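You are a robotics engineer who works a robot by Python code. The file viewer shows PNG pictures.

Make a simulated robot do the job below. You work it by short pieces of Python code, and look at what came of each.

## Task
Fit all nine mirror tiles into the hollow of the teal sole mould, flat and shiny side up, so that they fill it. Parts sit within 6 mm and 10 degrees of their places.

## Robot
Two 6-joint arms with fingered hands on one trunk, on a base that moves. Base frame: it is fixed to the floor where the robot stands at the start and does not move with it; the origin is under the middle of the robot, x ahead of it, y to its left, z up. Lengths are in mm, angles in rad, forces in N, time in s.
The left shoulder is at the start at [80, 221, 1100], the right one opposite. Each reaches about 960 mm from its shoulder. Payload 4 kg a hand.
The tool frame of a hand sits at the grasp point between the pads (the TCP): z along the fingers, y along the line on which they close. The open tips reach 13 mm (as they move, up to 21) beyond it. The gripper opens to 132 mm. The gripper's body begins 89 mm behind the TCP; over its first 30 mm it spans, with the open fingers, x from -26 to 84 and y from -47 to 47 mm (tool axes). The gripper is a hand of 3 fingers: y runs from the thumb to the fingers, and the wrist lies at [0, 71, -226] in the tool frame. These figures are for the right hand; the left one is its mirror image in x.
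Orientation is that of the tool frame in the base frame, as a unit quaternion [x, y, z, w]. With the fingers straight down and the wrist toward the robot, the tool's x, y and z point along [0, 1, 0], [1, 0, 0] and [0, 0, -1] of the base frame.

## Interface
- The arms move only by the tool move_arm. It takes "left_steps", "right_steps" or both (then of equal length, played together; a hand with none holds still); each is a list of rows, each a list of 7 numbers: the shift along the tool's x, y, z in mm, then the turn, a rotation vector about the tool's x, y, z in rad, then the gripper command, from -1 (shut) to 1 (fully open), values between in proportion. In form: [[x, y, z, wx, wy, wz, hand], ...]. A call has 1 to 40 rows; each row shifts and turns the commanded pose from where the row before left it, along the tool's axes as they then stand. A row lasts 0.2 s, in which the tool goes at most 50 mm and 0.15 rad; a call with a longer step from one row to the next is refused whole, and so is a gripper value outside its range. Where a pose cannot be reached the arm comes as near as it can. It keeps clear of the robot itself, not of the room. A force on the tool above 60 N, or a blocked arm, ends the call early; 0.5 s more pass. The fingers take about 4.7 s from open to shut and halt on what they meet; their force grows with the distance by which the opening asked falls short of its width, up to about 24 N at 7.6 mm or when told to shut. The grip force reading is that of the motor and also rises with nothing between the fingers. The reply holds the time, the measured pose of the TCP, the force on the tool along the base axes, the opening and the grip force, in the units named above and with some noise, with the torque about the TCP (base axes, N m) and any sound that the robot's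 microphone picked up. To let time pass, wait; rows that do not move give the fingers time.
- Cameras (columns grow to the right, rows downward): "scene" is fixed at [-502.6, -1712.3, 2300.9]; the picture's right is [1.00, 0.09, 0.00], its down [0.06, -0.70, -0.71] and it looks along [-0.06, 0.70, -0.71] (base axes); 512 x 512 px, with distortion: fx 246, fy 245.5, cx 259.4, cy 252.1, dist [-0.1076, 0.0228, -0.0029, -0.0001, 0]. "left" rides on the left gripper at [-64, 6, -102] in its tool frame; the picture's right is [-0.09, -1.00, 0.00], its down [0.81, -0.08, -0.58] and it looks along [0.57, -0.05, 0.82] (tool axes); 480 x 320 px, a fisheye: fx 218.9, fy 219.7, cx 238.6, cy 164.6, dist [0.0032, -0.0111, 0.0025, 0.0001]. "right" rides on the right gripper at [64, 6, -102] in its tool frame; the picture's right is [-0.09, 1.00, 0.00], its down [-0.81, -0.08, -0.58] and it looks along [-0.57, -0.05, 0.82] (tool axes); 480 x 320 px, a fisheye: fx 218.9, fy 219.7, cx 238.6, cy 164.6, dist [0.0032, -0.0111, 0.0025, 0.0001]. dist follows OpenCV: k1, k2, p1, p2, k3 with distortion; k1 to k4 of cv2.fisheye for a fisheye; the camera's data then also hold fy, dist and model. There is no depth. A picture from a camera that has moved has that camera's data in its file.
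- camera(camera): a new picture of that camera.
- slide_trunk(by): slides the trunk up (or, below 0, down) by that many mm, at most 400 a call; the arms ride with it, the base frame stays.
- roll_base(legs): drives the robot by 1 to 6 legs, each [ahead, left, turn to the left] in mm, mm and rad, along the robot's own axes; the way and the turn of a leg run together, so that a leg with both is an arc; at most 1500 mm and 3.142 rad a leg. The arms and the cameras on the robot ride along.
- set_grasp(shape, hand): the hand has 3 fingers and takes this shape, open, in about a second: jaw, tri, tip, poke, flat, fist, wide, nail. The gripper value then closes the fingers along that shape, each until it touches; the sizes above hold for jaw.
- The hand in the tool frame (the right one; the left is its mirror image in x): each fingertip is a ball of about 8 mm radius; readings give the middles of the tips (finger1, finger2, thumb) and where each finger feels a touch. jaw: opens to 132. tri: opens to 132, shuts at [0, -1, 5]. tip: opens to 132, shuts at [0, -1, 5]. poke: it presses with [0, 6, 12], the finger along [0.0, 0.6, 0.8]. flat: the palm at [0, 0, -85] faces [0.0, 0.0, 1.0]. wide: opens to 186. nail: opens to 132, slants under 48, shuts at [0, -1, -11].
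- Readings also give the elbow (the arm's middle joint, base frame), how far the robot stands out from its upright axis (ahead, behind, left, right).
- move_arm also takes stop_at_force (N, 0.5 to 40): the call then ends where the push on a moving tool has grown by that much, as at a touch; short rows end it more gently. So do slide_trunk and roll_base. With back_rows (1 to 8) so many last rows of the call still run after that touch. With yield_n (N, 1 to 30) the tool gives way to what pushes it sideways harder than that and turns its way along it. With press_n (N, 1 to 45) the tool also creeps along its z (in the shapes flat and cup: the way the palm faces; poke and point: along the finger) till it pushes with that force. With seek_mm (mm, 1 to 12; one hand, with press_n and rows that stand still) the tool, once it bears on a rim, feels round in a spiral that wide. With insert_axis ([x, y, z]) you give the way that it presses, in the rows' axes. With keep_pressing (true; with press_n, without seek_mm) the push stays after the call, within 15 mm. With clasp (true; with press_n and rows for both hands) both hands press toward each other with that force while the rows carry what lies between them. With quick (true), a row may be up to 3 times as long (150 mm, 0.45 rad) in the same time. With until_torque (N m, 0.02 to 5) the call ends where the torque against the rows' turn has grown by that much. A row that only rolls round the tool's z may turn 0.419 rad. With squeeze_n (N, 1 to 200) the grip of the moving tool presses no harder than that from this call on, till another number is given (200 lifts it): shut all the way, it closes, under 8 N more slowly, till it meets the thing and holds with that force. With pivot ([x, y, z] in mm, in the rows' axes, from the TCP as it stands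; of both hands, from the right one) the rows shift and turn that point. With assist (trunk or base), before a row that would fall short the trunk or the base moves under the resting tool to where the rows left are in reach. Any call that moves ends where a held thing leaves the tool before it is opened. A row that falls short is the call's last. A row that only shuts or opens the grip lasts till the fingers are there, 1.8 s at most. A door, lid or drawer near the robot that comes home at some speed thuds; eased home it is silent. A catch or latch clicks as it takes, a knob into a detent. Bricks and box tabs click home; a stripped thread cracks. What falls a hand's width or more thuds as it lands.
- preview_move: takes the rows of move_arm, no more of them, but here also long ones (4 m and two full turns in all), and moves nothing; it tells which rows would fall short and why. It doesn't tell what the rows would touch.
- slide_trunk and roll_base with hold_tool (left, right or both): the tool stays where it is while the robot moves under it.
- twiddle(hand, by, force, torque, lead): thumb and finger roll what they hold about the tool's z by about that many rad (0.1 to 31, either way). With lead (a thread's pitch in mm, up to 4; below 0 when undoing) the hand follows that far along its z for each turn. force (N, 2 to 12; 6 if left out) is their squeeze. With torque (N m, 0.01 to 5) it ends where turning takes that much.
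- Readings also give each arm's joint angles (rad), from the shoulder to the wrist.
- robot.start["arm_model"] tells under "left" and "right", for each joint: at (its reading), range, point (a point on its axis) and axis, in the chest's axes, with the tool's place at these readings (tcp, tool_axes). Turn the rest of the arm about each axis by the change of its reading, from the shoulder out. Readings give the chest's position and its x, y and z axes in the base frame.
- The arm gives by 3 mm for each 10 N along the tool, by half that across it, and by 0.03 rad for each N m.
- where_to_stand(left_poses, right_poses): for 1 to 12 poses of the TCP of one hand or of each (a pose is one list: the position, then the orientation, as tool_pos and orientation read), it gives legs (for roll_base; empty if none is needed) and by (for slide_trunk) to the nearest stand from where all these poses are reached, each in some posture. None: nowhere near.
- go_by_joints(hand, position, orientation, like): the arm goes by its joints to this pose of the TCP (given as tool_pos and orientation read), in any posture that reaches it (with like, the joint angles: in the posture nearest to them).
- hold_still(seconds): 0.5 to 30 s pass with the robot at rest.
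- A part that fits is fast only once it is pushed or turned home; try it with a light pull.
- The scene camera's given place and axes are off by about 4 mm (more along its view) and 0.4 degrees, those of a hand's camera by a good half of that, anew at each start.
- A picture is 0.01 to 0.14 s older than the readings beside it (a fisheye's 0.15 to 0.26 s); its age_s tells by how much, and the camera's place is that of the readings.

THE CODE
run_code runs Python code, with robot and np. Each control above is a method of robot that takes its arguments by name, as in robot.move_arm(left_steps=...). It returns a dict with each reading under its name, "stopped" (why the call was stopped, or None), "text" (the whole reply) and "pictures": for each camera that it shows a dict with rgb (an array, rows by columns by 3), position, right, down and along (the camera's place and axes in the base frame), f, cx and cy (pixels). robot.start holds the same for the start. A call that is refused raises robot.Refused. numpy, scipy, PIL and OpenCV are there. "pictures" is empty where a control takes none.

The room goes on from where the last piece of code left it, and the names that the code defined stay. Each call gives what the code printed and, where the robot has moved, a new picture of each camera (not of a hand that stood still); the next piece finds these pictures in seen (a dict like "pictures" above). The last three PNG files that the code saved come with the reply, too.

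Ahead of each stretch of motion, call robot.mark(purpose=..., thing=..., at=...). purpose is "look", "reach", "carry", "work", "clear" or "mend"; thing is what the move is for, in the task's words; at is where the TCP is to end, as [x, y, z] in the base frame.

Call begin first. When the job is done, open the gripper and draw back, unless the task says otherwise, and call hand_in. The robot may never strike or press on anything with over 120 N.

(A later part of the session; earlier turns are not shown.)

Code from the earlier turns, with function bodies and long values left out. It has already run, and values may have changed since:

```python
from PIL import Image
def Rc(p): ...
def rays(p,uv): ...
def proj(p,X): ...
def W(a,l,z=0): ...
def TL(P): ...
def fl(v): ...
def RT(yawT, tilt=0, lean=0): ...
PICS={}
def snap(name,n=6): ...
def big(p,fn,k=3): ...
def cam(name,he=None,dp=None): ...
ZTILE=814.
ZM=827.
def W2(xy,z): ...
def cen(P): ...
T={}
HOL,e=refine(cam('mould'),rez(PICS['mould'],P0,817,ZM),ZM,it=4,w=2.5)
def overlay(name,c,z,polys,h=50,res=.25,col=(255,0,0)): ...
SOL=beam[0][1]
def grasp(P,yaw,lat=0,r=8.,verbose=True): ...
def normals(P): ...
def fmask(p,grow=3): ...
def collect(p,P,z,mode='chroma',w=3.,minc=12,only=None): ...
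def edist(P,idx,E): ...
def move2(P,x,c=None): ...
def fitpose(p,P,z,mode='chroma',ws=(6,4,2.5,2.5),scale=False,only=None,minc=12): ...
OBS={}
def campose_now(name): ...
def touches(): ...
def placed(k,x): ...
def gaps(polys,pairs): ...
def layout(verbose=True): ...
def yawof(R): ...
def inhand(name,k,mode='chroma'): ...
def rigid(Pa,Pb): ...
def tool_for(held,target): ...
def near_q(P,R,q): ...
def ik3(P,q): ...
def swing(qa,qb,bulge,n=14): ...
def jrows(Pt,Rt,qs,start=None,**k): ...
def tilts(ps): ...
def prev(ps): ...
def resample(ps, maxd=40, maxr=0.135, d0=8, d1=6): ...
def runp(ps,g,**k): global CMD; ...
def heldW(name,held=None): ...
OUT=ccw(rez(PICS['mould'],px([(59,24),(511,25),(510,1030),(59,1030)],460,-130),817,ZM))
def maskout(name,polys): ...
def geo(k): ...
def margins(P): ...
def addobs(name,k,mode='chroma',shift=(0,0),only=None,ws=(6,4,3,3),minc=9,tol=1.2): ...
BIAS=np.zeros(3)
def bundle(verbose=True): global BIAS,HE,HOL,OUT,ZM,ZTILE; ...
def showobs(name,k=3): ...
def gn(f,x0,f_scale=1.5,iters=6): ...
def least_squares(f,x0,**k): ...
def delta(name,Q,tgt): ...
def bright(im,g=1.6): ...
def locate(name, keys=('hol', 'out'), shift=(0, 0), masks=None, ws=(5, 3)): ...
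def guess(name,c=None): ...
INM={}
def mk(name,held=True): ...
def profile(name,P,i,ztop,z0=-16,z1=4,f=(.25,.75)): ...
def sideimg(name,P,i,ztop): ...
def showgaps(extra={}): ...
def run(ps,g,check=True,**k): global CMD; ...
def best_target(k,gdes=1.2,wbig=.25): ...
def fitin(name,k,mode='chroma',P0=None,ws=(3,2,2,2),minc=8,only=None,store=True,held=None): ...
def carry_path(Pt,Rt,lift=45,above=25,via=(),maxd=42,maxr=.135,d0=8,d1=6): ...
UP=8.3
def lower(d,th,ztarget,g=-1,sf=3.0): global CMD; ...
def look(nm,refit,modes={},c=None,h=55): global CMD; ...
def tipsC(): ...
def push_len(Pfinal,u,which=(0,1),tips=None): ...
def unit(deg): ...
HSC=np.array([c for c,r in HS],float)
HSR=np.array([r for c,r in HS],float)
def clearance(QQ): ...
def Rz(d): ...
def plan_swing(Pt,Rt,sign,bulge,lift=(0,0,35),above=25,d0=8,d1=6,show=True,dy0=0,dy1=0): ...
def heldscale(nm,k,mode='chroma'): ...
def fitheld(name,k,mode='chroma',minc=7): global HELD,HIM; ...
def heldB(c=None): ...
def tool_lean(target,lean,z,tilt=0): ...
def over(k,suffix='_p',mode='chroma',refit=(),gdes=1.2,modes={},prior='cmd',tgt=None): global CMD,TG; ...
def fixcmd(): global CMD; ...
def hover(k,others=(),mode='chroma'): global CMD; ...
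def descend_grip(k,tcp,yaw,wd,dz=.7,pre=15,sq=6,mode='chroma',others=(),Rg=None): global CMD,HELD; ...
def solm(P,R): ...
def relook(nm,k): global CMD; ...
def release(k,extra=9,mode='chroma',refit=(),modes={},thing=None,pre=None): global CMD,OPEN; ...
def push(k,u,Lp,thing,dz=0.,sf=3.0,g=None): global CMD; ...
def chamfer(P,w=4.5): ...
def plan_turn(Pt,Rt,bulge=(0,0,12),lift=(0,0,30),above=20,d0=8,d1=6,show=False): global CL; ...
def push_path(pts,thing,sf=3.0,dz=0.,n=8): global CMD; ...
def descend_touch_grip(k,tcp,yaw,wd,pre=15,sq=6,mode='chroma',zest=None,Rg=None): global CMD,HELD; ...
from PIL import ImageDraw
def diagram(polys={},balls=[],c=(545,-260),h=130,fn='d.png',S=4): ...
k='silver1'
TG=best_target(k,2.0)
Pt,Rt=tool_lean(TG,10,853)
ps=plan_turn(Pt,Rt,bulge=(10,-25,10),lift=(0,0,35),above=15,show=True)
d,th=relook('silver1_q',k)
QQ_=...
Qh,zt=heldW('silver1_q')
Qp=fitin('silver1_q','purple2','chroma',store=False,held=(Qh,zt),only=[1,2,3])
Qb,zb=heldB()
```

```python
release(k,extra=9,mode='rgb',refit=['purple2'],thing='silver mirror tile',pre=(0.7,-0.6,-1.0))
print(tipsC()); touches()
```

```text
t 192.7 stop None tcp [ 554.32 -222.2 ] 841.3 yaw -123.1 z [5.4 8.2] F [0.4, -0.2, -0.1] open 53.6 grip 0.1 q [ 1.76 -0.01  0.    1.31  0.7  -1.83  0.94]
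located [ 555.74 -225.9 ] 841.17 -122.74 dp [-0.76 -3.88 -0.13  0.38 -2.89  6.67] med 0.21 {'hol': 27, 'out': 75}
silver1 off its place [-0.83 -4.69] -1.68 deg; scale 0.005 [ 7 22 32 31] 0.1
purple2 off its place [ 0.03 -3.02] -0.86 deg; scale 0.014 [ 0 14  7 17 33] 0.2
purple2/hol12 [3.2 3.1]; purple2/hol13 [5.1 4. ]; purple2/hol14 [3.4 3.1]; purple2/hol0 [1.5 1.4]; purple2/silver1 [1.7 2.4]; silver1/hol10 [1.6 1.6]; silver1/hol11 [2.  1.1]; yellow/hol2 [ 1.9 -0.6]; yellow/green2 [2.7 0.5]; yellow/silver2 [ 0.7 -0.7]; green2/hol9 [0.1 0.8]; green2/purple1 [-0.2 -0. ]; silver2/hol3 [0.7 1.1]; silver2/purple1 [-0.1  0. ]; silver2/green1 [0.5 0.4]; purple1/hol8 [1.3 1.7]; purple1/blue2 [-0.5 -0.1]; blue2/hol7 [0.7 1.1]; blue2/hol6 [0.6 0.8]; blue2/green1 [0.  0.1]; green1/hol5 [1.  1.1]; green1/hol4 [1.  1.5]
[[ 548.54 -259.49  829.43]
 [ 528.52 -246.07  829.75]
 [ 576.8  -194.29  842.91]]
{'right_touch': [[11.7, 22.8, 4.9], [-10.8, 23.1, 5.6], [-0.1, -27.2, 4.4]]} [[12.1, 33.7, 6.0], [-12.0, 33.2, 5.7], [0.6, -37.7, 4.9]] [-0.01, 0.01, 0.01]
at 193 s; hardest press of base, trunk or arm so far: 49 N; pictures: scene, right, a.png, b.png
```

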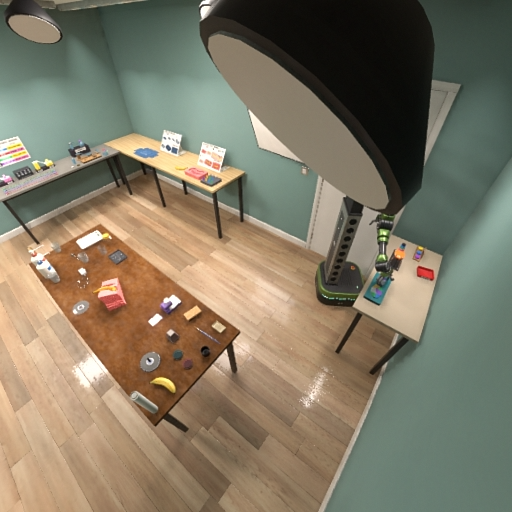

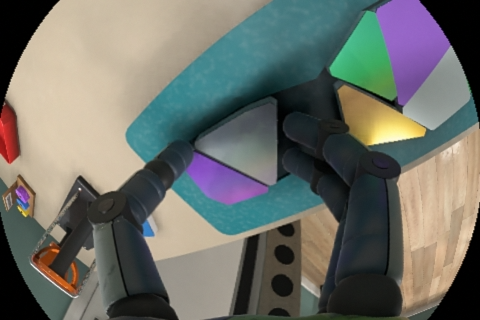

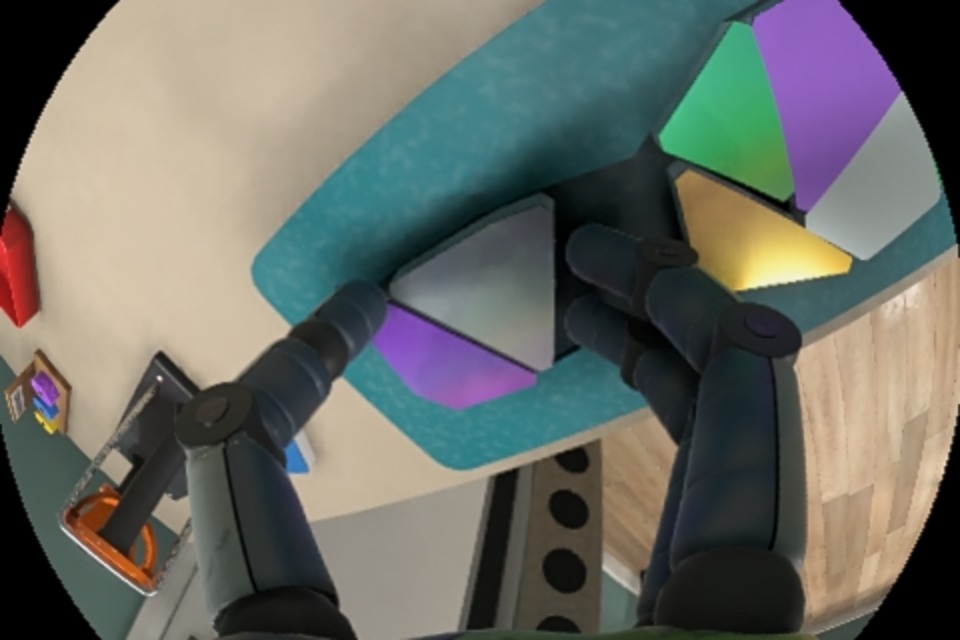

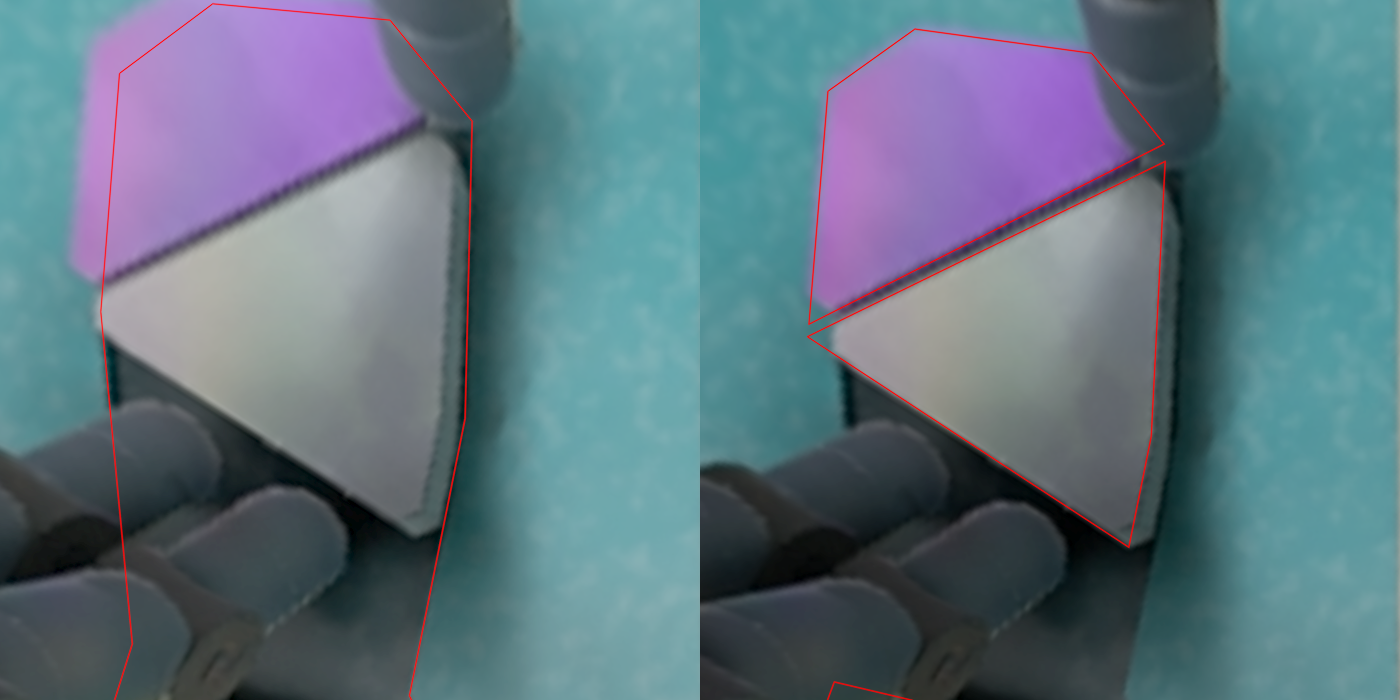

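```python
u1=unit(62); L1=push_len(INM[k],u1); print(L1)
Pf=move2(placed(k,SOL[k]),np.array([0.5,1.3,0]))
tp=tipsC(); tp[:,:2]+=u1*L1.mean()
u2=unit(82); L2=push_len(Pf,u2,tips=tp); print(L2)
p1=u1*L1.mean(); p2=p1+u2*L2.mean()
push_path(np.array([p1,p2]),'silver mirror tile',dz=0.8)
INM[k]=Pf; INM['purple2']=placed('purple2',SOL['purple2'])
look('silver1_u',[k,'purple2'],{k:'rgb'},c=(545,-220))
```

```text
[5.2  4.95]
[6.9  5.85]
t 195.3 stop None tcp [ 559.12 -211.41] 841.6 yaw -123.1 z [5.4 8.2] F [-0.2, 0.2, 0.9] open 53.7 grip 0.0 q [ 1.74 -0.03  0.    1.33  0.71 -1.81  0.96]
located [ 558.25 -218.34] 842.79 -122.31 dp [ -4.42  -5.41   1.19   2.17 -52.28  10.4 ] med 0.46 {'hol': 24, 'out': 69}
silver1 off its place [ 2.38 -0.86] 1.45 deg; scale -0.012 [ 7 22 32 11] 0.1
purple2 off its place [-1.04 -3.64] 1.45 deg; scale 0.017 [ 7 14  7 17 33] 0.29
purple2/hol12 [3.7 4.2]; purple2/hol13 [5.1 5. ]; purple2/hol14 [3.  3.3]; purple2/hol0 [0.3 1.5]; purple2/silver1 [0.2 0.1]; silver1/hol10 [-2.2 -1.4]; silver1/hol11 [-1.6 -0.7]; yellow/hol2 [ 1.9 -0.6]; yellow/green2 [2.7 0.5]; yellow/silver2 [ 0.7 -0.7]; green2/hol9 [0.1 0.8]; green2/purple1 [-0.2 -0. ]; silver2/hol3 [0.7 1.1]; silver2/purple1 [-0.1  0. ]; silver2/green1 [0.5 0.4]; purple1/hol8 [1.3 1.7]; purple1/blue2 [-0.5 -0.1]; blue2/hol7 [0.7 1.1]; blue2/hol6 [0.6 0.8]; blue2/green1 [0.  0.1]; green1/hol5 [1.  1.1]; green1/hol4 [1.  1.5]
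at 195 s; hardest press of base, trunk or arm so far: 49 N; pictures: scene, right, a.png, b.png
```

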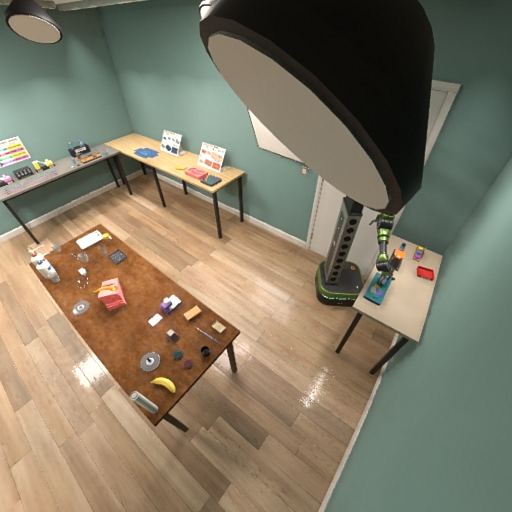

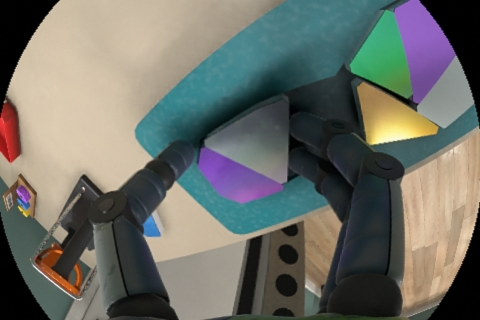

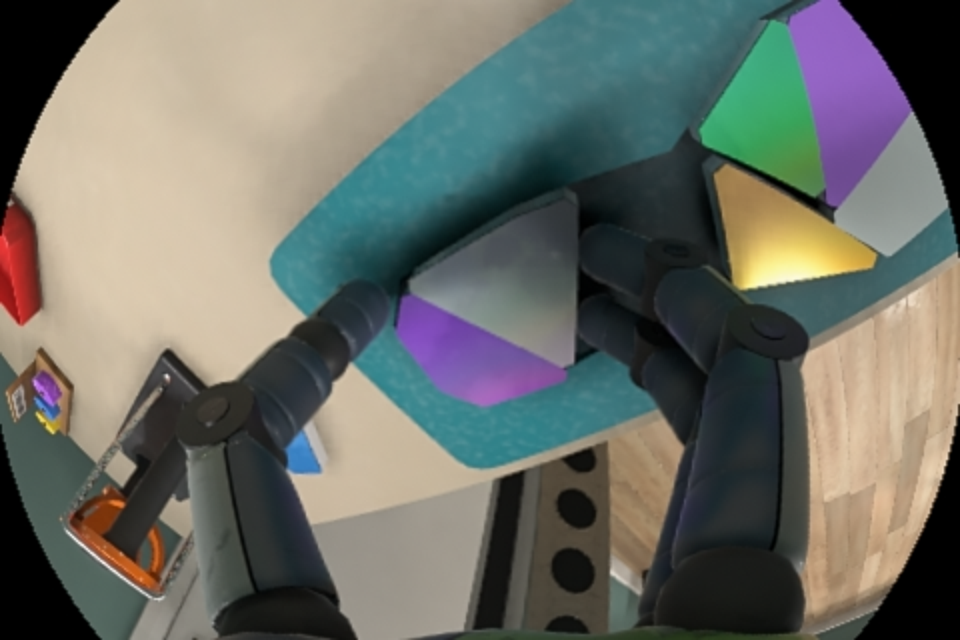

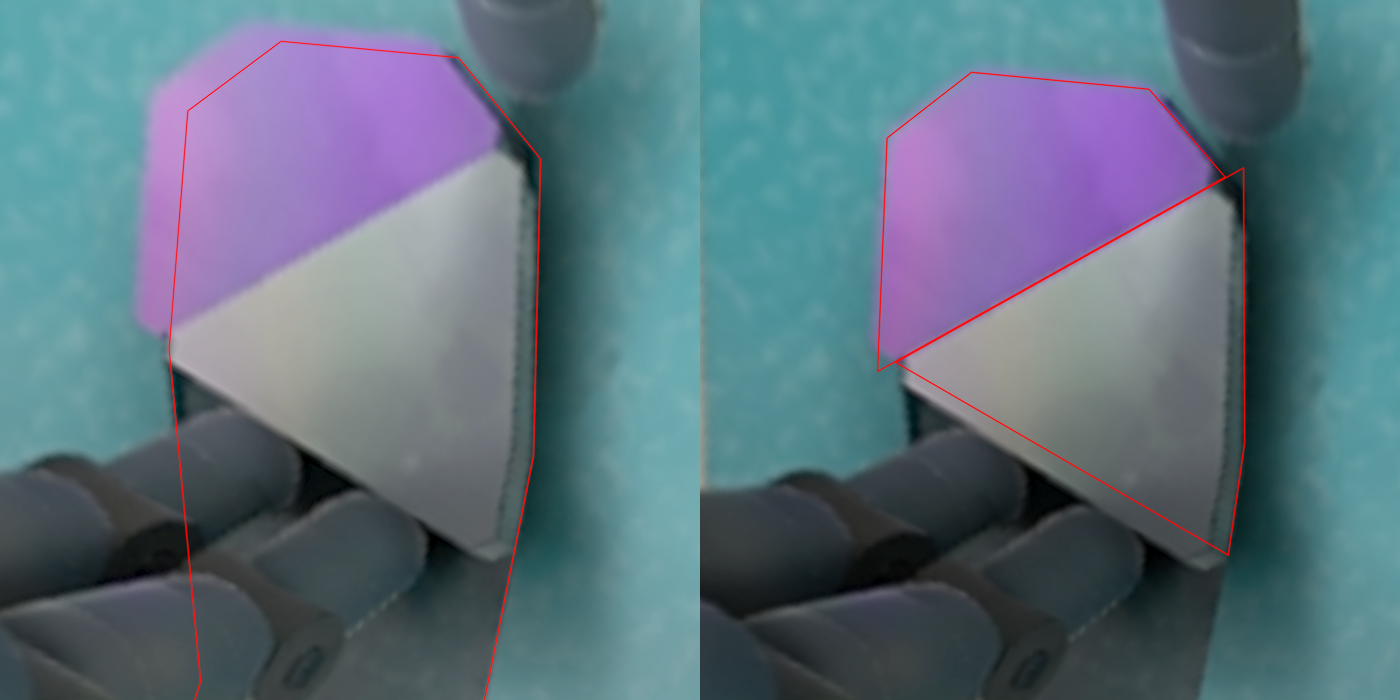

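```python
nm='silver1_u'
P0_,R0_=campose_now('silver1_s'); CMD=(P0_+W(*p2,.8),R0_); guess(nm)
for m,mode in (('yellow','chroma'),('green2','chroma'),('purple1','chroma'),('silver2','rgb')):
    fitin('silver1_s',m,mode,P0=QQ_[m],store=False); fitin(nm,m,mode,P0=QQ_[m],store=False)
Qs=fitin(nm,k,'rgb',P0=move2(placed(k,SOL[k]),np.array([0.,0.,0])),store=False); Qp=fitin(nm,'purple2','chroma',P0=placed('purple2',SOL['purple2']),store=False)
Image.fromarray(np.hstack([bright(overlay(nm,(545,-215),ZM+UP,[Qp,Qs],h=60,res=.15),1.1),bright(overlay(nm,(545,-240),ZM,[HOL,OUT],h=120,res=.3),1.1)])).save('c.png')
```

```text
yellow off its place [-2.18 -6.08] -2.15 deg; scale 0.014 [18 38 11] 0.11
yellow off its place [-2.9  -5.36] -2.11 deg; scale 0.019 [25 38 17] 0.21
green2 off its place [ 3.26 -4.81] 0.6 deg; scale 0.015 [21 26 20] 0.2
green2 off its place [ 2.61 -4.29] 0.59 deg; scale 0.021 [21 26 20] 0.3
purple1 off its place [-0.43 -3.31] 0.56 deg; scale -0.002 [ 0  3 29 25] 0.0
purple1 off its place [-1.21 -2.86] 0.55 deg; scale 0.004 [ 0  3 29 19] 0.01
silver2 off its place [ 0.11 -2.48] 0.5 deg; scale -0.008 [17  0 26 14] 0.1
silver2 off its place [-0.77 -2.11] 0.39 deg; scale -0.001 [11  0 20 14] 0.0
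silver1 off its place [-0.06 -0.06] -1.05 deg; scale 0.004 [ 7 22 32 17] 0.1
purple2 off its place [-0.76 -1.32] -0.77 deg; scale 0.012 [ 7 14  7 17 33] 0.17
at 195 s; hardest press of base, trunk or arm so far: 49 N; pictures: c.png
```

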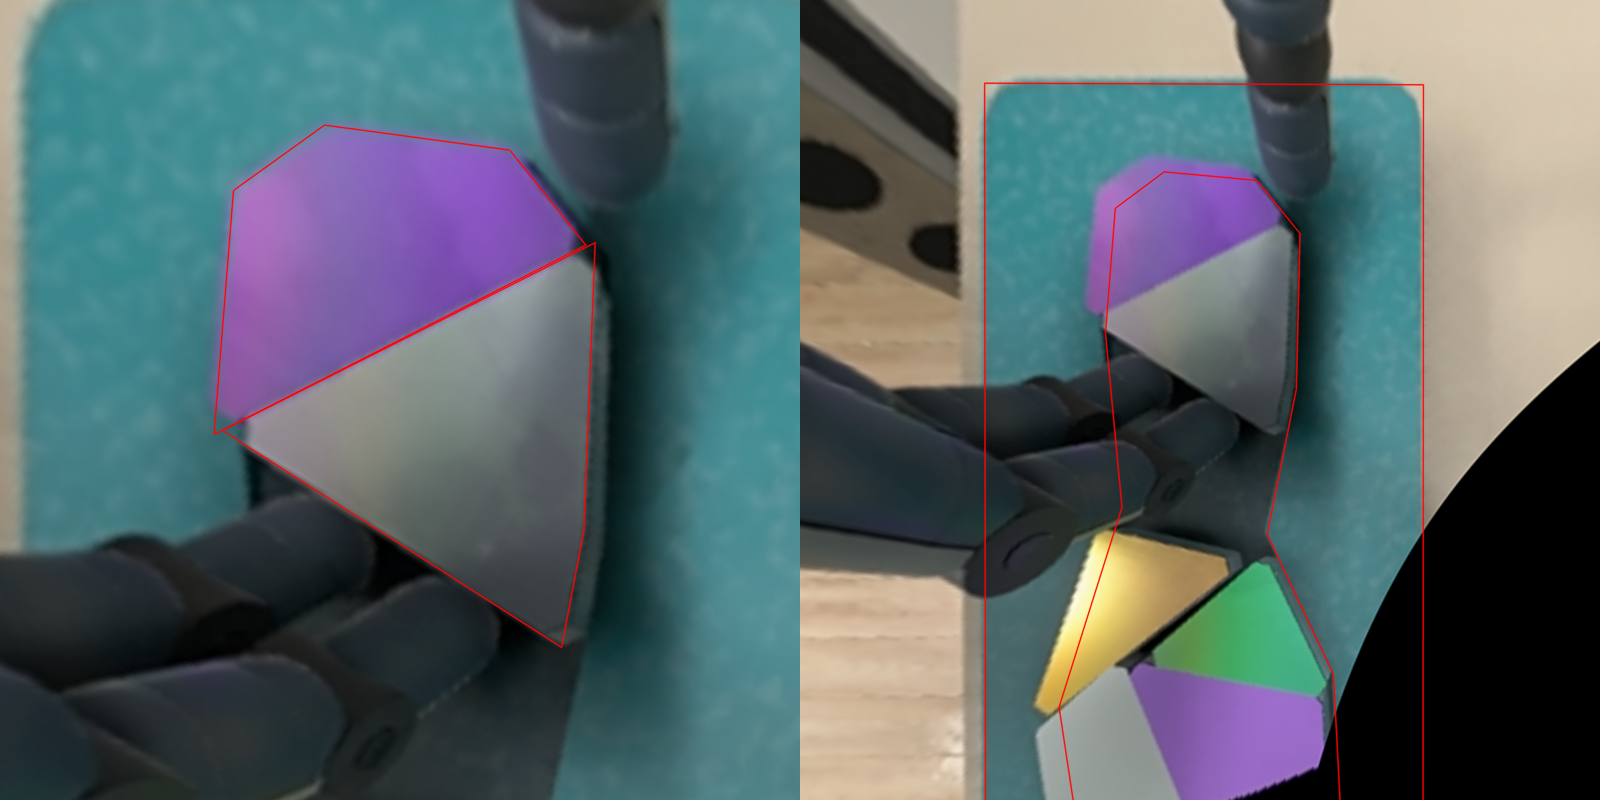

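```python
def locate2(name,refs,keys=('out',),ws=(3,2.5),quiet=False):
    # pose of the hand from the mould's outline plus tiles that have not moved (refs: {k:(outline,mode)})
    p=PICS[name]; idc=dict(PICS['far'],position=np.zeros(3),right=[1,0,0],down=[0,1,0],along=[0,0,1]); dp0=p['dp'].copy()
    for it in range(3):
        ob=[]; c=cam(name); c['mask']=fmask(c,0)
        for m,(P,mode) in refs.items():
            Q,x,O,e=fitpose(c,P,ZM+UP,mode,ws=ws,minc=8); O=O[np.abs(edist(Q,O[:,0].astype(int),O[:,1:]))<.8]
            ob.append((P,ZM+UP,O[:,0].astype(int),rays(idc,proj(c,W2(O[:,1:],ZM+UP))),0))
        maskout(name,mk(name,False)()); c=cam(name)
        for m in keys:
            P,z=geo(m); O=collect(c,P,z,'chroma',ws[0] if it==0 else 2.,9)
            if m=='out': O=O[::3]
            if len(O): ob.append((P,z,O[:,0].astype(int),rays(idc,proj(c,W2(O[:,1:],z))),BIAS[1 if m=='hol' else 2]))
        def f(dp):
            c=cam(name,None,dp); o,M=c['position'],Rc(c); r=[(dp-dp0)[:3]/1.2,(dp-dp0)[3:]/2.5]
            for P,z,idx,D,b in ob:
                d=D@M.T; t=(z-o[2])/d[:,2]; pxs=t/219/np.sqrt(-d[:,2]); r.append((edist(P,idx,TL(o+d*t[:,None]))-pxs*b)/(pxs*.6))
            return np.concatenate(r)
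        res=gn(f,p['dp'],1.0); p['dp']=res.x
    P,R=campose_now(name)
    if not quiet: print('located2',TL(P),round(P[2],2),round(yawof(R),2),'dp-dp0',res.x-dp0,'med',np.median(np.abs(res.fun)).round(2),[len(o[2]) for o in ob])
    return P,R
REF={m:(fitin('silver1_q',m,mode,P0=QQ_[m],store=False),mode) for m,mode in (('yellow','chroma'),('green2','chroma'),('purple1','chroma'),('silver2','rgb'))}
INM[k]=Qs; INM['purple2']=Qp
CMD=locate2(nm,REF,keys=('out','hol'))
fitin(nm,k,'rgb'); fitin(nm,'purple2'); showgaps()
push(k,unit(95),2.6,'silver mirror tile')
nm='silver1_v'; p=snap(nm); guess(nm); big(p,'a.png',2)
INM[k]=INM[k]+[0,2]; INM['purple2']=INM['purple2']+[0,2]
CMD=locate2(nm,REF,keys=('out','hol')); fitin(nm,k,'rgb'); fitin(nm,'purple2'); showgaps()
Image.fromarray(np.hstack([bright(overlay(nm,(545,-215),ZM+UP,[INM[k],INM['purple2']],h=60,res=.15),1.1),bright(overlay(nm,(545,-240),ZM,[HOL,OUT],h=120,res=.3),1.1)])).save('c.png')
```

```text
yellow off its place [-2.09 -6.01] -2.13 deg; scale 0.011 [19 38 13] 0.1
green2 off its place [ 3.27 -4.82] 0.64 deg; scale 0.015 [21 26 20] 0.2
purple1 off its place [-0.43 -3.29] 0.52 deg; scale -0.002 [ 0  1 29 25] 0.0
silver2 off its place [ 0.13 -2.55] 0.5 deg; scale -0.008 [17  0 26 14] 0.1
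located2 [ 559.39 -216.03] 841.11 -122.85 dp-dp0 [-0.17 -0.98 -0.87  1.79 -0.08 -1.51] med 0.25 [79, 67, 51, 45, 72, 22]
silver1 off its place [ 0.64 -1.38] -1.19 deg; scale -0.004 [ 7 22 32 17] 0.1
purple2 off its place [ 0.12 -2.75] -0.91 deg; scale 0.006 [ 7 14  7 17 33] 0.09
purple2/hol12 [3.  2.9]; purple2/hol13 [4.8 3.7]; purple2/hol14 [3.2 2.9]; purple2/hol0 [1.6 1.5]; purple2/silver1 [-0.1  0.1]; silver1/hol10 [0.6 0.7]; silver1/hol11 [ 0.5 -0.1]; yellow/hol2 [ 1.9 -0.6]; yellow/green2 [2.7 0.5]; yellow/silver2 [ 0.7 -0.7]; green2/hol9 [0.1 0.8]; green2/purple1 [-0.2 -0. ]; silver2/hol3 [0.7 1.1]; silver2/purple1 [-0.1  0. ]; silver2/green1 [0.5 0.4]; purple1/hol8 [1.3 1.7]; purple1/blue2 [-0.5 -0.1]; blue2/hol7 [0.7 1.1]; blue2/hol6 [0.6 0.8]; blue2/green1 [0.  0.1]; green1/hol5 [1.  1.1]; green1/hol4 [1.  1.5]
t 197.0 stop None tcp [ 557.49 -209.95] 840.9 yaw -123.1 z [5.4 8.2] F [1.0, -0.4, 1.2] open 54.3 grip 0.0 q [ 1.74 -0.04  0.    1.33  0.71 -1.82  0.96]
located2 [ 559.81 -213.13] 841.07 -122.89 dp-dp0 [ 0.71 -0.08 -0.04  0.58  0.03 -0.67] med 0.23 [85, 67, 47, 41, 71, 23]
silver1 off its place [1.08 0.88] -0.62 deg; scale 0.042 [ 7 22 32 13] 0.1
purple2 off its place [-0.5  -1.05] -0.45 deg; scale 0.003 [ 7 14  7 17 33] 0.1
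purple2/hol12 [2.3 2.2]; purple2/hol13 [3.  2.2]; purple2/hol14 [1.4 1.2]; purple2/hol0 [0.8 0.9]; purple2/silver1 [-0.1  0. ]; silver1/hol10 [0.3 0.6]; silver1/hol11 [ 0.1 -0.2]; yellow/hol2 [ 1.9 -0.6]; yellow/green2 [2.7 0.5]; yellow/silver2 [ 0.7 -0.7]; green2/hol9 [0.1 0.8]; green2/purple1 [-0.2 -0. ]; silver2/hol3 [0.7 1.1]; silver2/purple1 [-0.1  0. ]; silver2/green1 [0.5 0.4]; purple1/hol8 [1.3 1.7]; purple1/blue2 [-0.5 -0.1]; blue2/hol7 [0.7 1.1]; blue2/hol6 [0.6 0.8]; blue2/green1 [0.  0.1]; green1/hol5 [1.  1.1]; green1/hol4 [1.  1.5]
at 197 s; hardest press of base, trunk or arm so far: 49 N; pictures: scene, a.png, c.png
```

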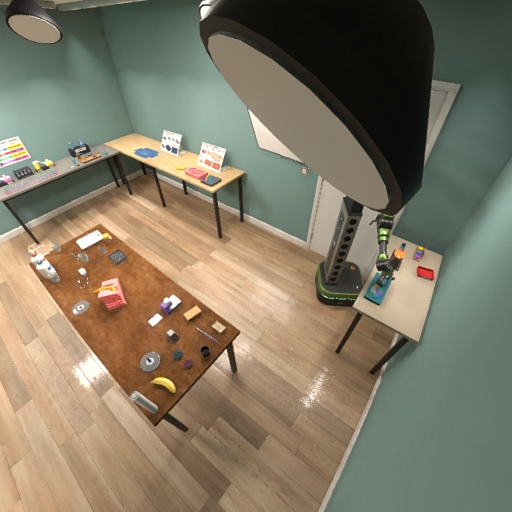

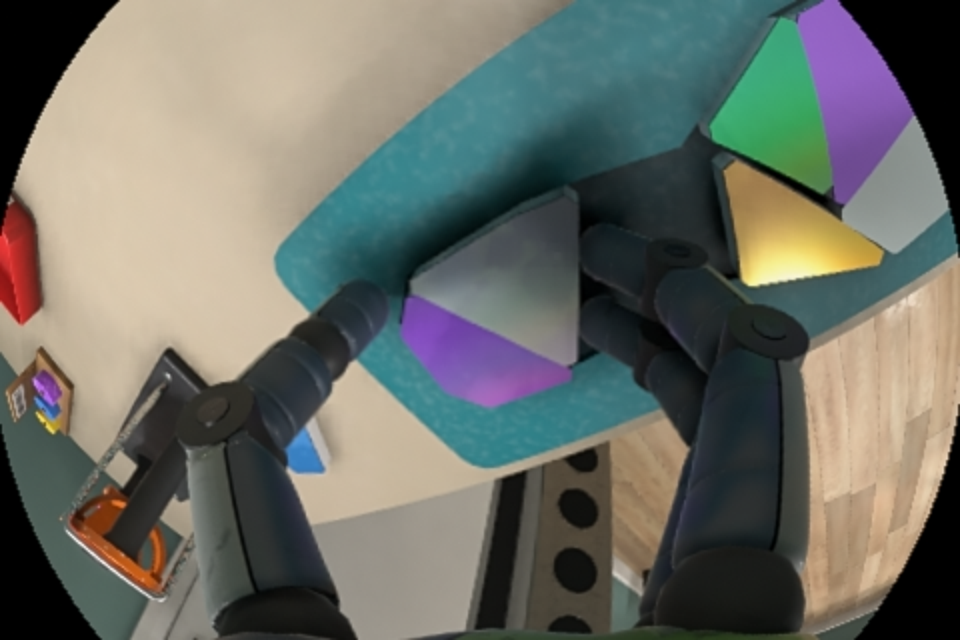

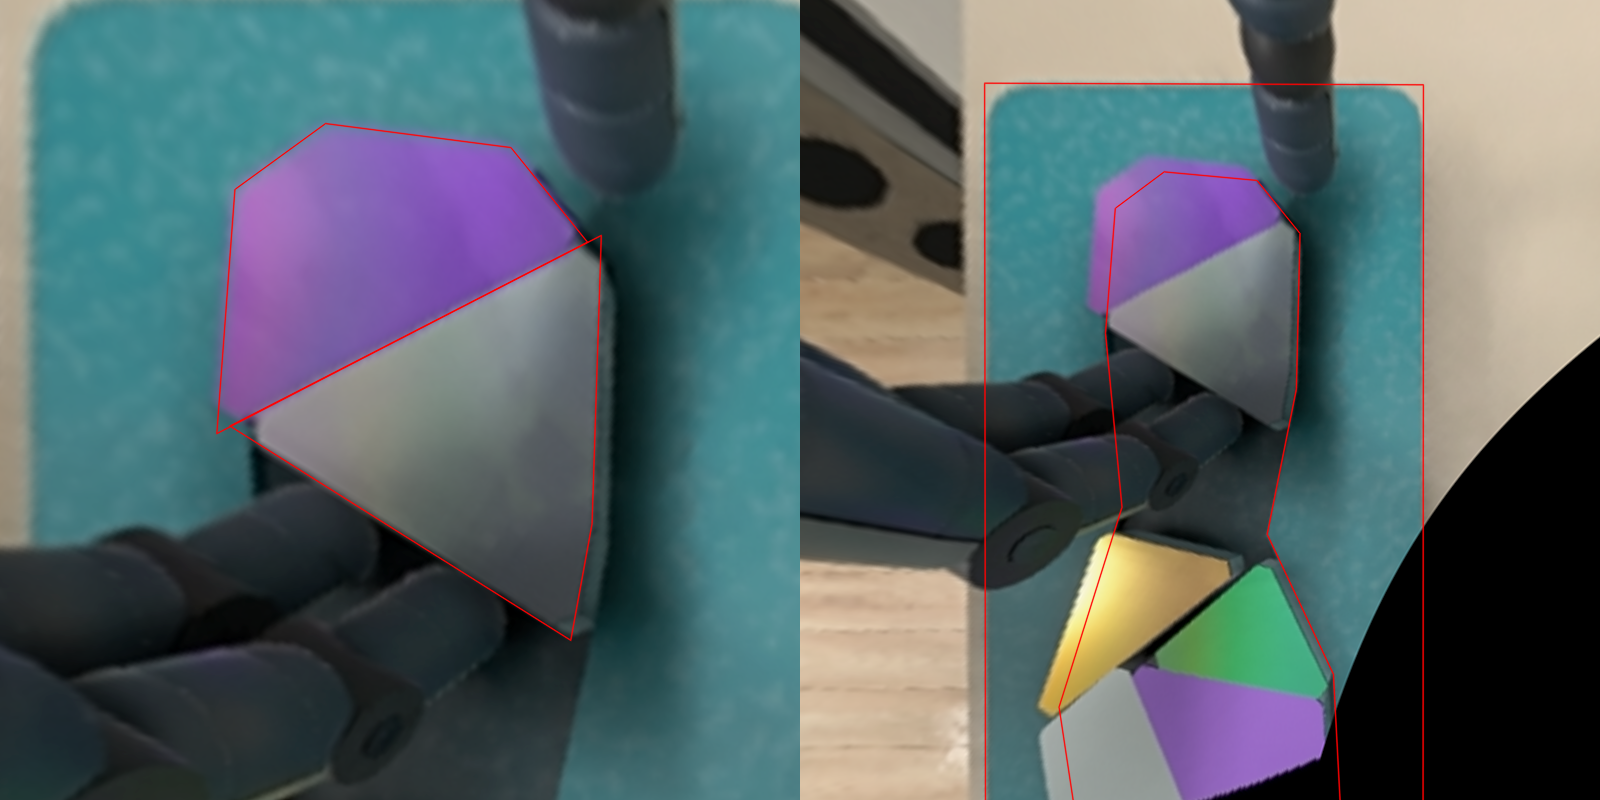

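```python
for m in REF: INM[m+'_old' if False else m]=(INM[m]+REF[m][0])/2 if m in('purple1','silver2') else REF[m][0]
k='blue1'
print(T[k],normals(T[k])); print(HSC,HSR)
for yaw in (0,3,-3):
    for lat in (-4,0,4,8): grasp(T[k],yaw,lat)
TGb=best_target(k,1.6,wbig=.05)
for tilt in (0,-3,3):
  for ln,z in ((0,815.5),(-3,830),(-5,842)):
    q=solm(W(623,-72,z),RT(0,tilt,ln)); print(tilt,ln,z,q,None if q is None else clearance([q]))
```

```text
[[ 594.98  -79.3 ]
 [ 645.33 -113.73]
 [ 642.88  -62.47]
 [ 602.2   -52.58]] [-124.36    2.74   76.34  164.87]
[[  12.   35.    5.]
 [  12.   45.  -18.]
 [  12.   50.  -50.]
 [  12.   40.  -85.]
 [ -12.   35.    5.]
 [ -12.   45.  -18.]
 [ -12.   50.  -50.]
 [ -12.   40.  -85.]
 [   0.  -35.    5.]
 [   0.  -45.  -18.]
 [   0.  -50.  -50.]
 [   0.  -40.  -85.]
 [  64.    6. -108.]
 [  30.    0. -115.]
 [   0.    0. -120.]
 [   0.   25. -170.]
 [   0.   71. -226.]] [ 8. 12. 14. 16.  8. 12. 14. 16.  8. 12. 14. 16. 28. 40. 52. 52. 62.]
tcp [620.95 -82.71] yaw 0 width 45.8 finger diff -1.1 angles [  3.   3. -20.] to corner [ 6.6 13.8  0.6]
tcp [620.19 -78.71] yaw 0 width 46.9 finger diff -1.1 angles [  3.   3. -11.] to corner [ 2.6 17.8  0. ]
tcp [620.19 -74.71] yaw 0 width 46.4 finger diff -1.2 angles [13.  3. 15.] to corner [ 0.  21.8  0.5]
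tcp [620.11 -70.71] yaw 0 width 44.2 finger diff -3.2 angles [40.  3. 15.] to corner [ 0.9 18.3  4.6]
tcp [621.29 -82.81] yaw 3 width 45.0 finger diff 0.1 angles [ -0.  -0. -27.] to corner [ 5.2 15.3  0. ]
tcp [620.43 -78.85] yaw 3 width 46.4 finger diff 0.1 angles [ -0.  -0. -17.] to corner [ 1.2 19.3  0.6]
tcp [619.87 -74.87] yaw 3 width 46.6 finger diff -0.4 angles [21. -0.  8.] to corner [ 0.  20.8  0. ]
tcp [619.59 -70.88] yaw 3 width 44.2 finger diff -3.0 angles [37. -0. 18.] to corner [ 0.9 16.8  2.7]
tcp [620.63 -82.58] yaw -3 width 46.6 finger diff -2.3 angles [  6.   6. -23.] to corner [ 8.1 12.3  1. ]
tcp [620.14 -78.55] yaw -3 width 47.2 finger diff -2.3 angles [ 6.  6. -0.] to corner [ 4.1 16.3  0. ]
tcp [620.48 -74.56] yaw -3 width 46.2 finger diff -2.3 angles [ 6.  6. 12.] to corner [ 0.1 20.3  2.3]
tcp [620.66 -70.56] yaw -3 width 44.3 finger diff -3.4 angles [36.  6. 12.] to corner [ 0.  19.8  6.4]
target offset [-0.01  0.8  -0.58] gaps [('silver1', array([1.6, 1.5])), ('hol', array([1.4, 1.1])), ('hol', array([1.6, 1. ])), ('yellow', array([7.9, 8.7]))]
0 0 815.5 [ 0.82 -0.03  0.    1.3  -0.18 -1.94 -0.27] {'shoe': -14, 'sign': 274, 'rack': 224, 'tray': 106, 'mould': 58, 'wallA': 186, 'wallL': 491, 'table': 1, 'leftarm': 241}
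0 -3 830 [ 0.83 -0.08  0.    1.41 -0.17 -1.95 -0.28] {'shoe': -14, 'sign': 279, 'rack': 231, 'tray': 109, 'mould': 59, 'wallA': 198, 'wallL': 486, 'table': 13, 'leftarm': 236}
0 -5 842 [ 0.84 -0.12  0.    1.48 -0.17 -1.96 -0.29] {'shoe': -6, 'sign': 284, 'rack': 236, 'tray': 113, 'mould': 62, 'wallA': 206, 'wallL': 483, 'table': 24, 'leftarm': 233}
-3 0 815.5 [ 0.79 -0.04  0.    1.31 -0.2  -1.94 -0.21] {'shoe': -20, 'sign': 268, 'rack': 218, 'tray': 105, 'mould': 59, 'wallA': 186, 'wallL': 490, 'table': 0, 'leftarm': 240}
-3 -3 830 [ 0.8  -0.09  0.    1.41 -0.2  -1.94 -0.23] {'shoe': -20, 'sign': 274, 'rack': 224, 'tray': 108, 'mould': 60, 'wallA': 198, 'wallL': 485, 'table': 13, 'leftarm': 235}
-3 -5 842 [ 0.8  -0.12  0.    1.49 -0.19 -1.95 -0.24] {'shoe': -12, 'sign': 278, 'rack': 230, 'tray': 112, 'mould': 62, 'wallA': 206, 'wallL': 482, 'table': 24, 'leftarm': 232}
3 0 815.5 [ 0.86 -0.02  0.    1.29 -0.16 -1.95 -0.32] {'shoe': -9, 'sign': 279, 'rack': 230, 'tray': 107, 'mould': 57, 'wallA': 186, 'wallL': 493, 'table': 0, 'leftarm': 243}
3 -3 830 [ 0.87 -0.07  0.    1.4  -0.15 -1.95 -0.33] {'shoe': -7, 'sign': 285, 'rack': 237, 'tray': 110, 'mould': 58, 'wallA': 198, 'wallL': 487, 'table': 13, 'leftarm': 237}
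3 -5 842 [ 0.88 -0.11  0.    1.47 -0.15 -1.96 -0.34] {'shoe': 0, 'sign': 290, 'rack': 243, 'tray': 114, 'mould': 61, 'wallA': 206, 'wallL': 484, 'table': 24, 'leftarm': 234}
at 197 s; hardest press of base, trunk or arm so far: 49 N; pictures: none, as the robot has not moved
```

```python
print(robot.start['arm_model']['right']['range'])
for yaw in (165,168,171,175,180):
    for lat in (-12,-10,-8,-6): 
        tcp,wd,balls,_=grasp(T[k],yaw,lat)
    for z in (815.5,845):
        q=solm(W(*tcp,z),RT(yaw)); print('   ',yaw,z,q,None if q is None else clearance([q]))
Image.fromarray(np.hstack([bright(overlay(n_,cen(T[k]),ZTILE,[chamfer(T[k])],h=45,res=.125),1.0) for n_ in ['purple2_p']+[kk[0] for kk in OBS if kk[1]=='blue1'][-1:]])).save('b.png'); print([kk for kk in OBS if kk[1]=='blue1'])
```

```text
[[-1.8675, 1.8675], [-1.15192, 2.16421], [0.0, 0.0], [0.03491, 2.56563], [-2.86234, 2.86234], [-2.00713, 2.00713], [-3.00197, 3.00197]]
tcp [622.19 -66.02] yaw 165 width 42.5 finger diff 3.1 angles [ -0. -44. -18.] to corner [5.9 1.2 9.6]
tcp [621.56 -67.92] yaw 165 width 44.0 finger diff 1.4 angles [ -0. -34. -18.] to corner [ 3.9  0.  11.7]
tcp [621.13 -69.88] yaw 165 width 45.1 finger diff 0.4 angles [ -0. -18. -18.] to corner [ 1.9  0.  13.8]
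tcp [620.83 -71.87] yaw 165 width 46.0 finger diff 0.0 angles [  1.  -3. -18.] to corner [ 0.   0.  15.9]
    165 815.5 [ 0.92 -0.39  0.    1.61  0.12 -0.53  2.97] {'shoe': 25, 'sign': 313, 'rack': 264, 'tray': 126, 'mould': 58, 'wallA': 259, 'wallL': 447, 'table': 1, 'leftarm': 197}
    165 845 [ 0.92 -0.42  0.    1.72  0.1  -0.61  2.99] {'shoe': 32, 'sign': 320, 'rack': 274, 'tray': 131, 'mould': 60, 'wallA': 259, 'wallL': 443, 'table': 30, 'leftarm': 193}
tcp [621.55 -66.09] yaw 168 width 42.9 finger diff 2.8 angles [ -3. -39. -15.] to corner [4.1 0.  8.2]
tcp [621.06 -68.03] yaw 168 width 44.1 finger diff 1.7 angles [ -3. -22. -15.] to corner [ 2.1  0.  10.2]
tcp [620.75 -70.01] yaw 168 width 45.0 finger diff 1.3 angles [ -3.  -8. -15.] to corner [ 0.1  0.  12.3]
tcp [620.6  -72.02] yaw 168 width 45.4 finger diff 1.0 angles [ 11.  -3. -15.] to corner [ 0.   1.4 14.4]
    168 815.5 [ 0.94 -0.39  0.    1.61  0.2  -0.54  2.84] {'shoe': 25, 'sign': 313, 'rack': 264, 'tray': 125, 'mould': 56, 'wallA': 258, 'wallL': 445, 'table': 1, 'leftarm': 195}
    168 845 [ 0.94 -0.42  0.    1.72  0.18 -0.62  2.87] {'shoe': 32, 'sign': 320, 'rack': 275, 'tray': 129, 'mould': 58, 'wallA': 258, 'wallL': 441, 'table': 30, 'leftarm': 191}
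tcp [621.04 -66.22] yaw 171 width 43.2 finger diff 3.0 angles [ -6. -28. -12.] to corner [2.2 0.  6.7]
tcp [620.69 -68.19] yaw 171 width 44.1 finger diff 2.6 angles [ -6. -12. -12.] to corner [0.2 0.  8.8]
tcp [620.54 -70.19] yaw 171 width 44.7 finger diff 2.3 angles [  7.  -6. -12.] to corner [ 0.   1.1 10.8]
tcp [620.48 -72.21] yaw 171 width 45.0 finger diff 1.6 angles [ 22.  -6. -12.] to corner [ 0.   3.2 12.9]
    171 815.5 [ 0.96 -0.39  0.    1.61  0.29 -0.55  2.71] {'shoe': 25, 'sign': 313, 'rack': 264, 'tray': 123, 'mould': 53, 'wallA': 258, 'wallL': 444, 'table': 0, 'leftarm': 194}
    171 845 [ 0.96 -0.42  0.    1.72  0.25 -0.63  2.75] {'shoe': 32, 'sign': 320, 'rack': 275, 'tray': 128, 'mould': 56, 'wallA': 258, 'wallL': 439, 'table': 30, 'leftarm': 189}
tcp [620.55 -66.43] yaw 175 width 43.5 finger diff 4.2 angles [ -8. -15.  -8.] to corner [0.  0.  4.8]
tcp [620.41 -68.43] yaw 175 width 44.0 finger diff 3.9 angles [  6. -10.  -8.] to corner [0.  1.4 6.9]
tcp [620.4  -70.43] yaw 175 width 44.2 finger diff 3.0 angles [ 21. -10.  -8.] to corner [0.  3.4 8.9]
tcp [620.51 -72.45] yaw 175 width 44.2 finger diff 1.8 angles [ 25. -10.  -8.] to corner [ 1.6  5.5 10.9]
    175 815.5 [ 0.98 -0.38  0.    1.61  0.38 -0.58  2.56] {'shoe': 26, 'sign': 313, 'rack': 265, 'tray': 120, 'mould': 50, 'wallA': 258, 'wallL': 442, 'table': 0, 'leftarm': 192}
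    175 845 [ 0.98 -0.42  0.    1.72  0.34 -0.66  2.61] {'shoe': 32, 'sign': 320, 'rack': 275, 'tray': 125, 'mould': 53, 'wallA': 258, 'wallL': 437, 'table': 30, 'leftarm': 187}
tcp [620.29 -66.71] yaw 180 width 43.6 finger diff 5.6 angles [  9. -15.  -3.] to corner [0.  2.1 2.4]
tcp [620.34 -68.71] yaw 180 width 43.7 finger diff 4.5 angles [ 20. -15.  -3.] to corner [0.5 4.2 4.4]
tcp [620.44 -70.71] yaw 180 width 43.7 finger diff 3.2 angles [ 20. -15.  -3.] to corner [0.8 6.3 6.4]
tcp [620.56 -72.71] yaw 180 width 43.6 finger diff 1.8 angles [ 30. -15.  -3.] to corner [0.  8.3 8.4]
    180 815.5 [ 1.01 -0.38  0.    1.6   0.49 -0.63  2.39] {'shoe': 26, 'sign': 314, 'rack': 265, 'tray': 117, 'mould': 45, 'wallA': 257, 'wallL': 440, 'table': 0, 'leftarm': 190}
    180 845 [ 1.01 -0.41  0.    1.72  0.44 -0.71  2.45] {'shoe': 32, 'sign': 321, 'rack': 275, 'tray': 122, 'mould': 50, 'wallA': 257, 'wallL': 435, 'table': 30, 'leftarm': 185}
[('near', 'blue1'), ('mould', 'blue1')]
at 197 s; hardest press of base, trunk or arm so far: 49 N; pictures: b.png
```

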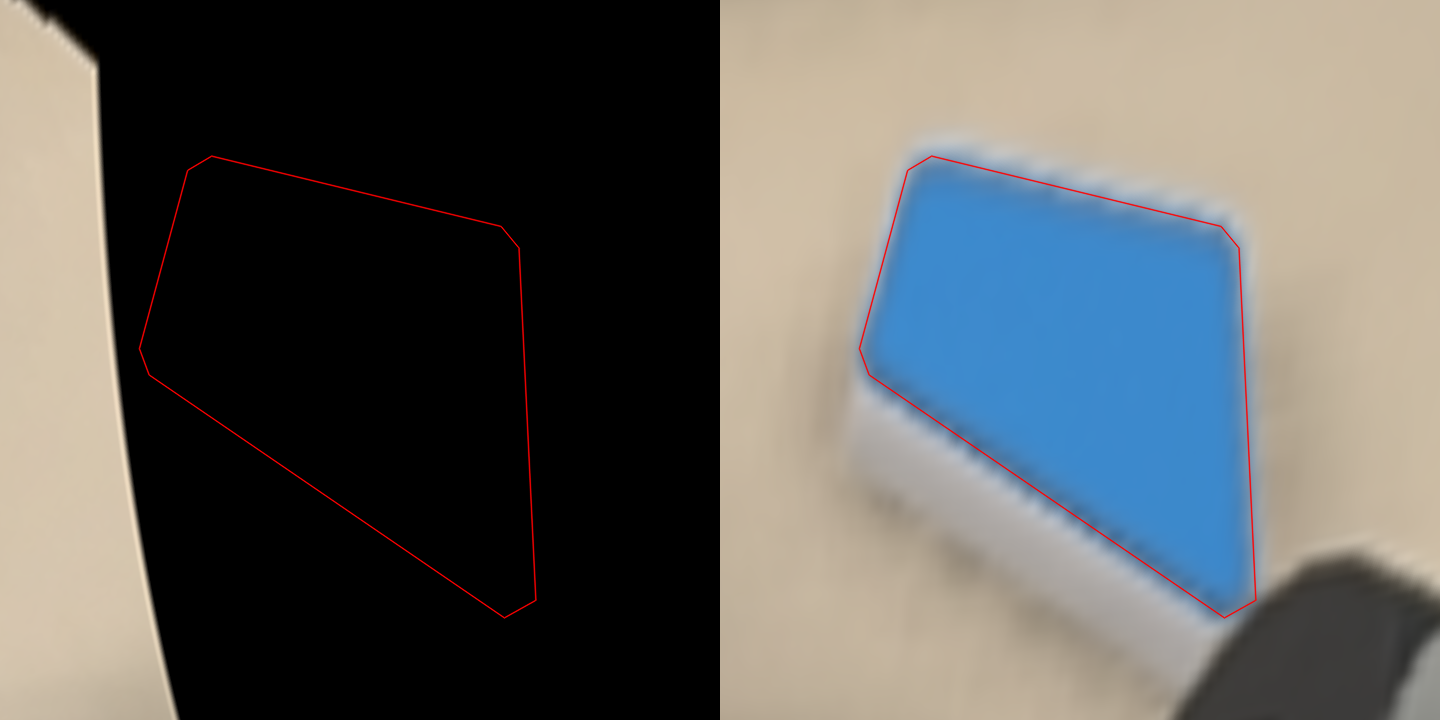

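```python
ims=[bright(overlay(n_,(580,-80),ZTILE,[chamfer(T[k])],h=110,res=.5),1.0) for n_ in ['purple2_p','purple2_s','silver1_v','near']]
Image.fromarray(np.hstack(ims)).save('b.png')
print(list(PICS))
print(proj(cam('purple2_p'),W2(T[k],ZTILE)))
```

```text
['far', 'near', 'mould', 'blue2_h', 'blue2_d', 'blue2_g', 'blue2_p', 'blue2_q', 'blue2_r', 'blue2_s', 'green1_h', 'green1_g', 'green1_p', 'green1_q', 'green1_s', 'green1_t', 'silver2_h', 'silver2_g', 'silver2_p', 'silver2_q', 'silver2_s', 'purple1_h', 'purple1_d', 'purple1_g', 'purple1_p', 'purple1_q', 'purple1_r', 'purple1_r2', 'purple1_s', 'purple1_t', 'green2_h', 'green2_d', 'green2_g', 'green2_p', 'green2_q', 'green2_s', 'green2_t', 'green2_u', 'yellow_h', 'yellow_d', 'yellow_g', 'yellow_p', 'yellow_q', 'yellow_s', 'yellow_t', 'yellow_u', 'lift6', 'purple2_h', 'purple2_d', 'purple2_g', 'purple2_p', 'purple2_q', 'purple2_s', 'silver1_h', 'silver1_d', 'silver1_g', 'silver1_p', 'silver1_q', 'silver1_s', 'silver1_u', 'silver1_v']
[[102.91  -3.7 ]
 [180.46 -63.47]
 [109.07 -67.62]
 [ 75.54 -15.98]]
at 197 s; hardest press of base, trunk or arm so far: 49 N; pictures: b.png
```

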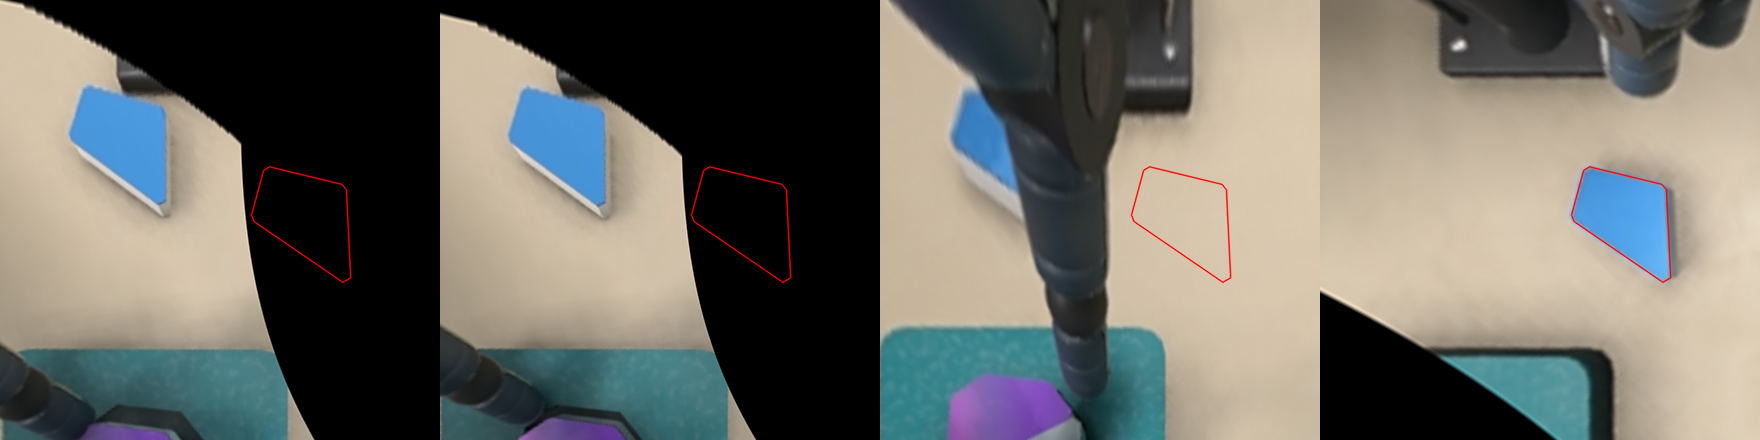

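```python
names=['mould','blue2_h','blue2_p','green1_h','green1_p','silver2_h','silver2_p','purple1_h','purple1_p','purple1_t','green2_h','green2_p','green2_u','yellow_h','yellow_p','yellow_u','lift6','purple2_h','purple2_p','silver1_h','silver1_p']
ims=[]
for n_ in names:
    im=Image.fromarray(bright(overlay(n_,(580,-60),ZTILE,[chamfer(T[k])],h=120,res=1.0),1.0)); ImageDraw.Draw(im).text((4,4),n_,fill='yellow'); ims.append(np.array(im))
Image.fromarray(np.vstack([np.hstack(ims[i:i+7]) for i in (0,7,14)])).save('b.png')
```

```text
at 197 s; hardest press of base, trunk or arm so far: 49 N; pictures: b.png
```

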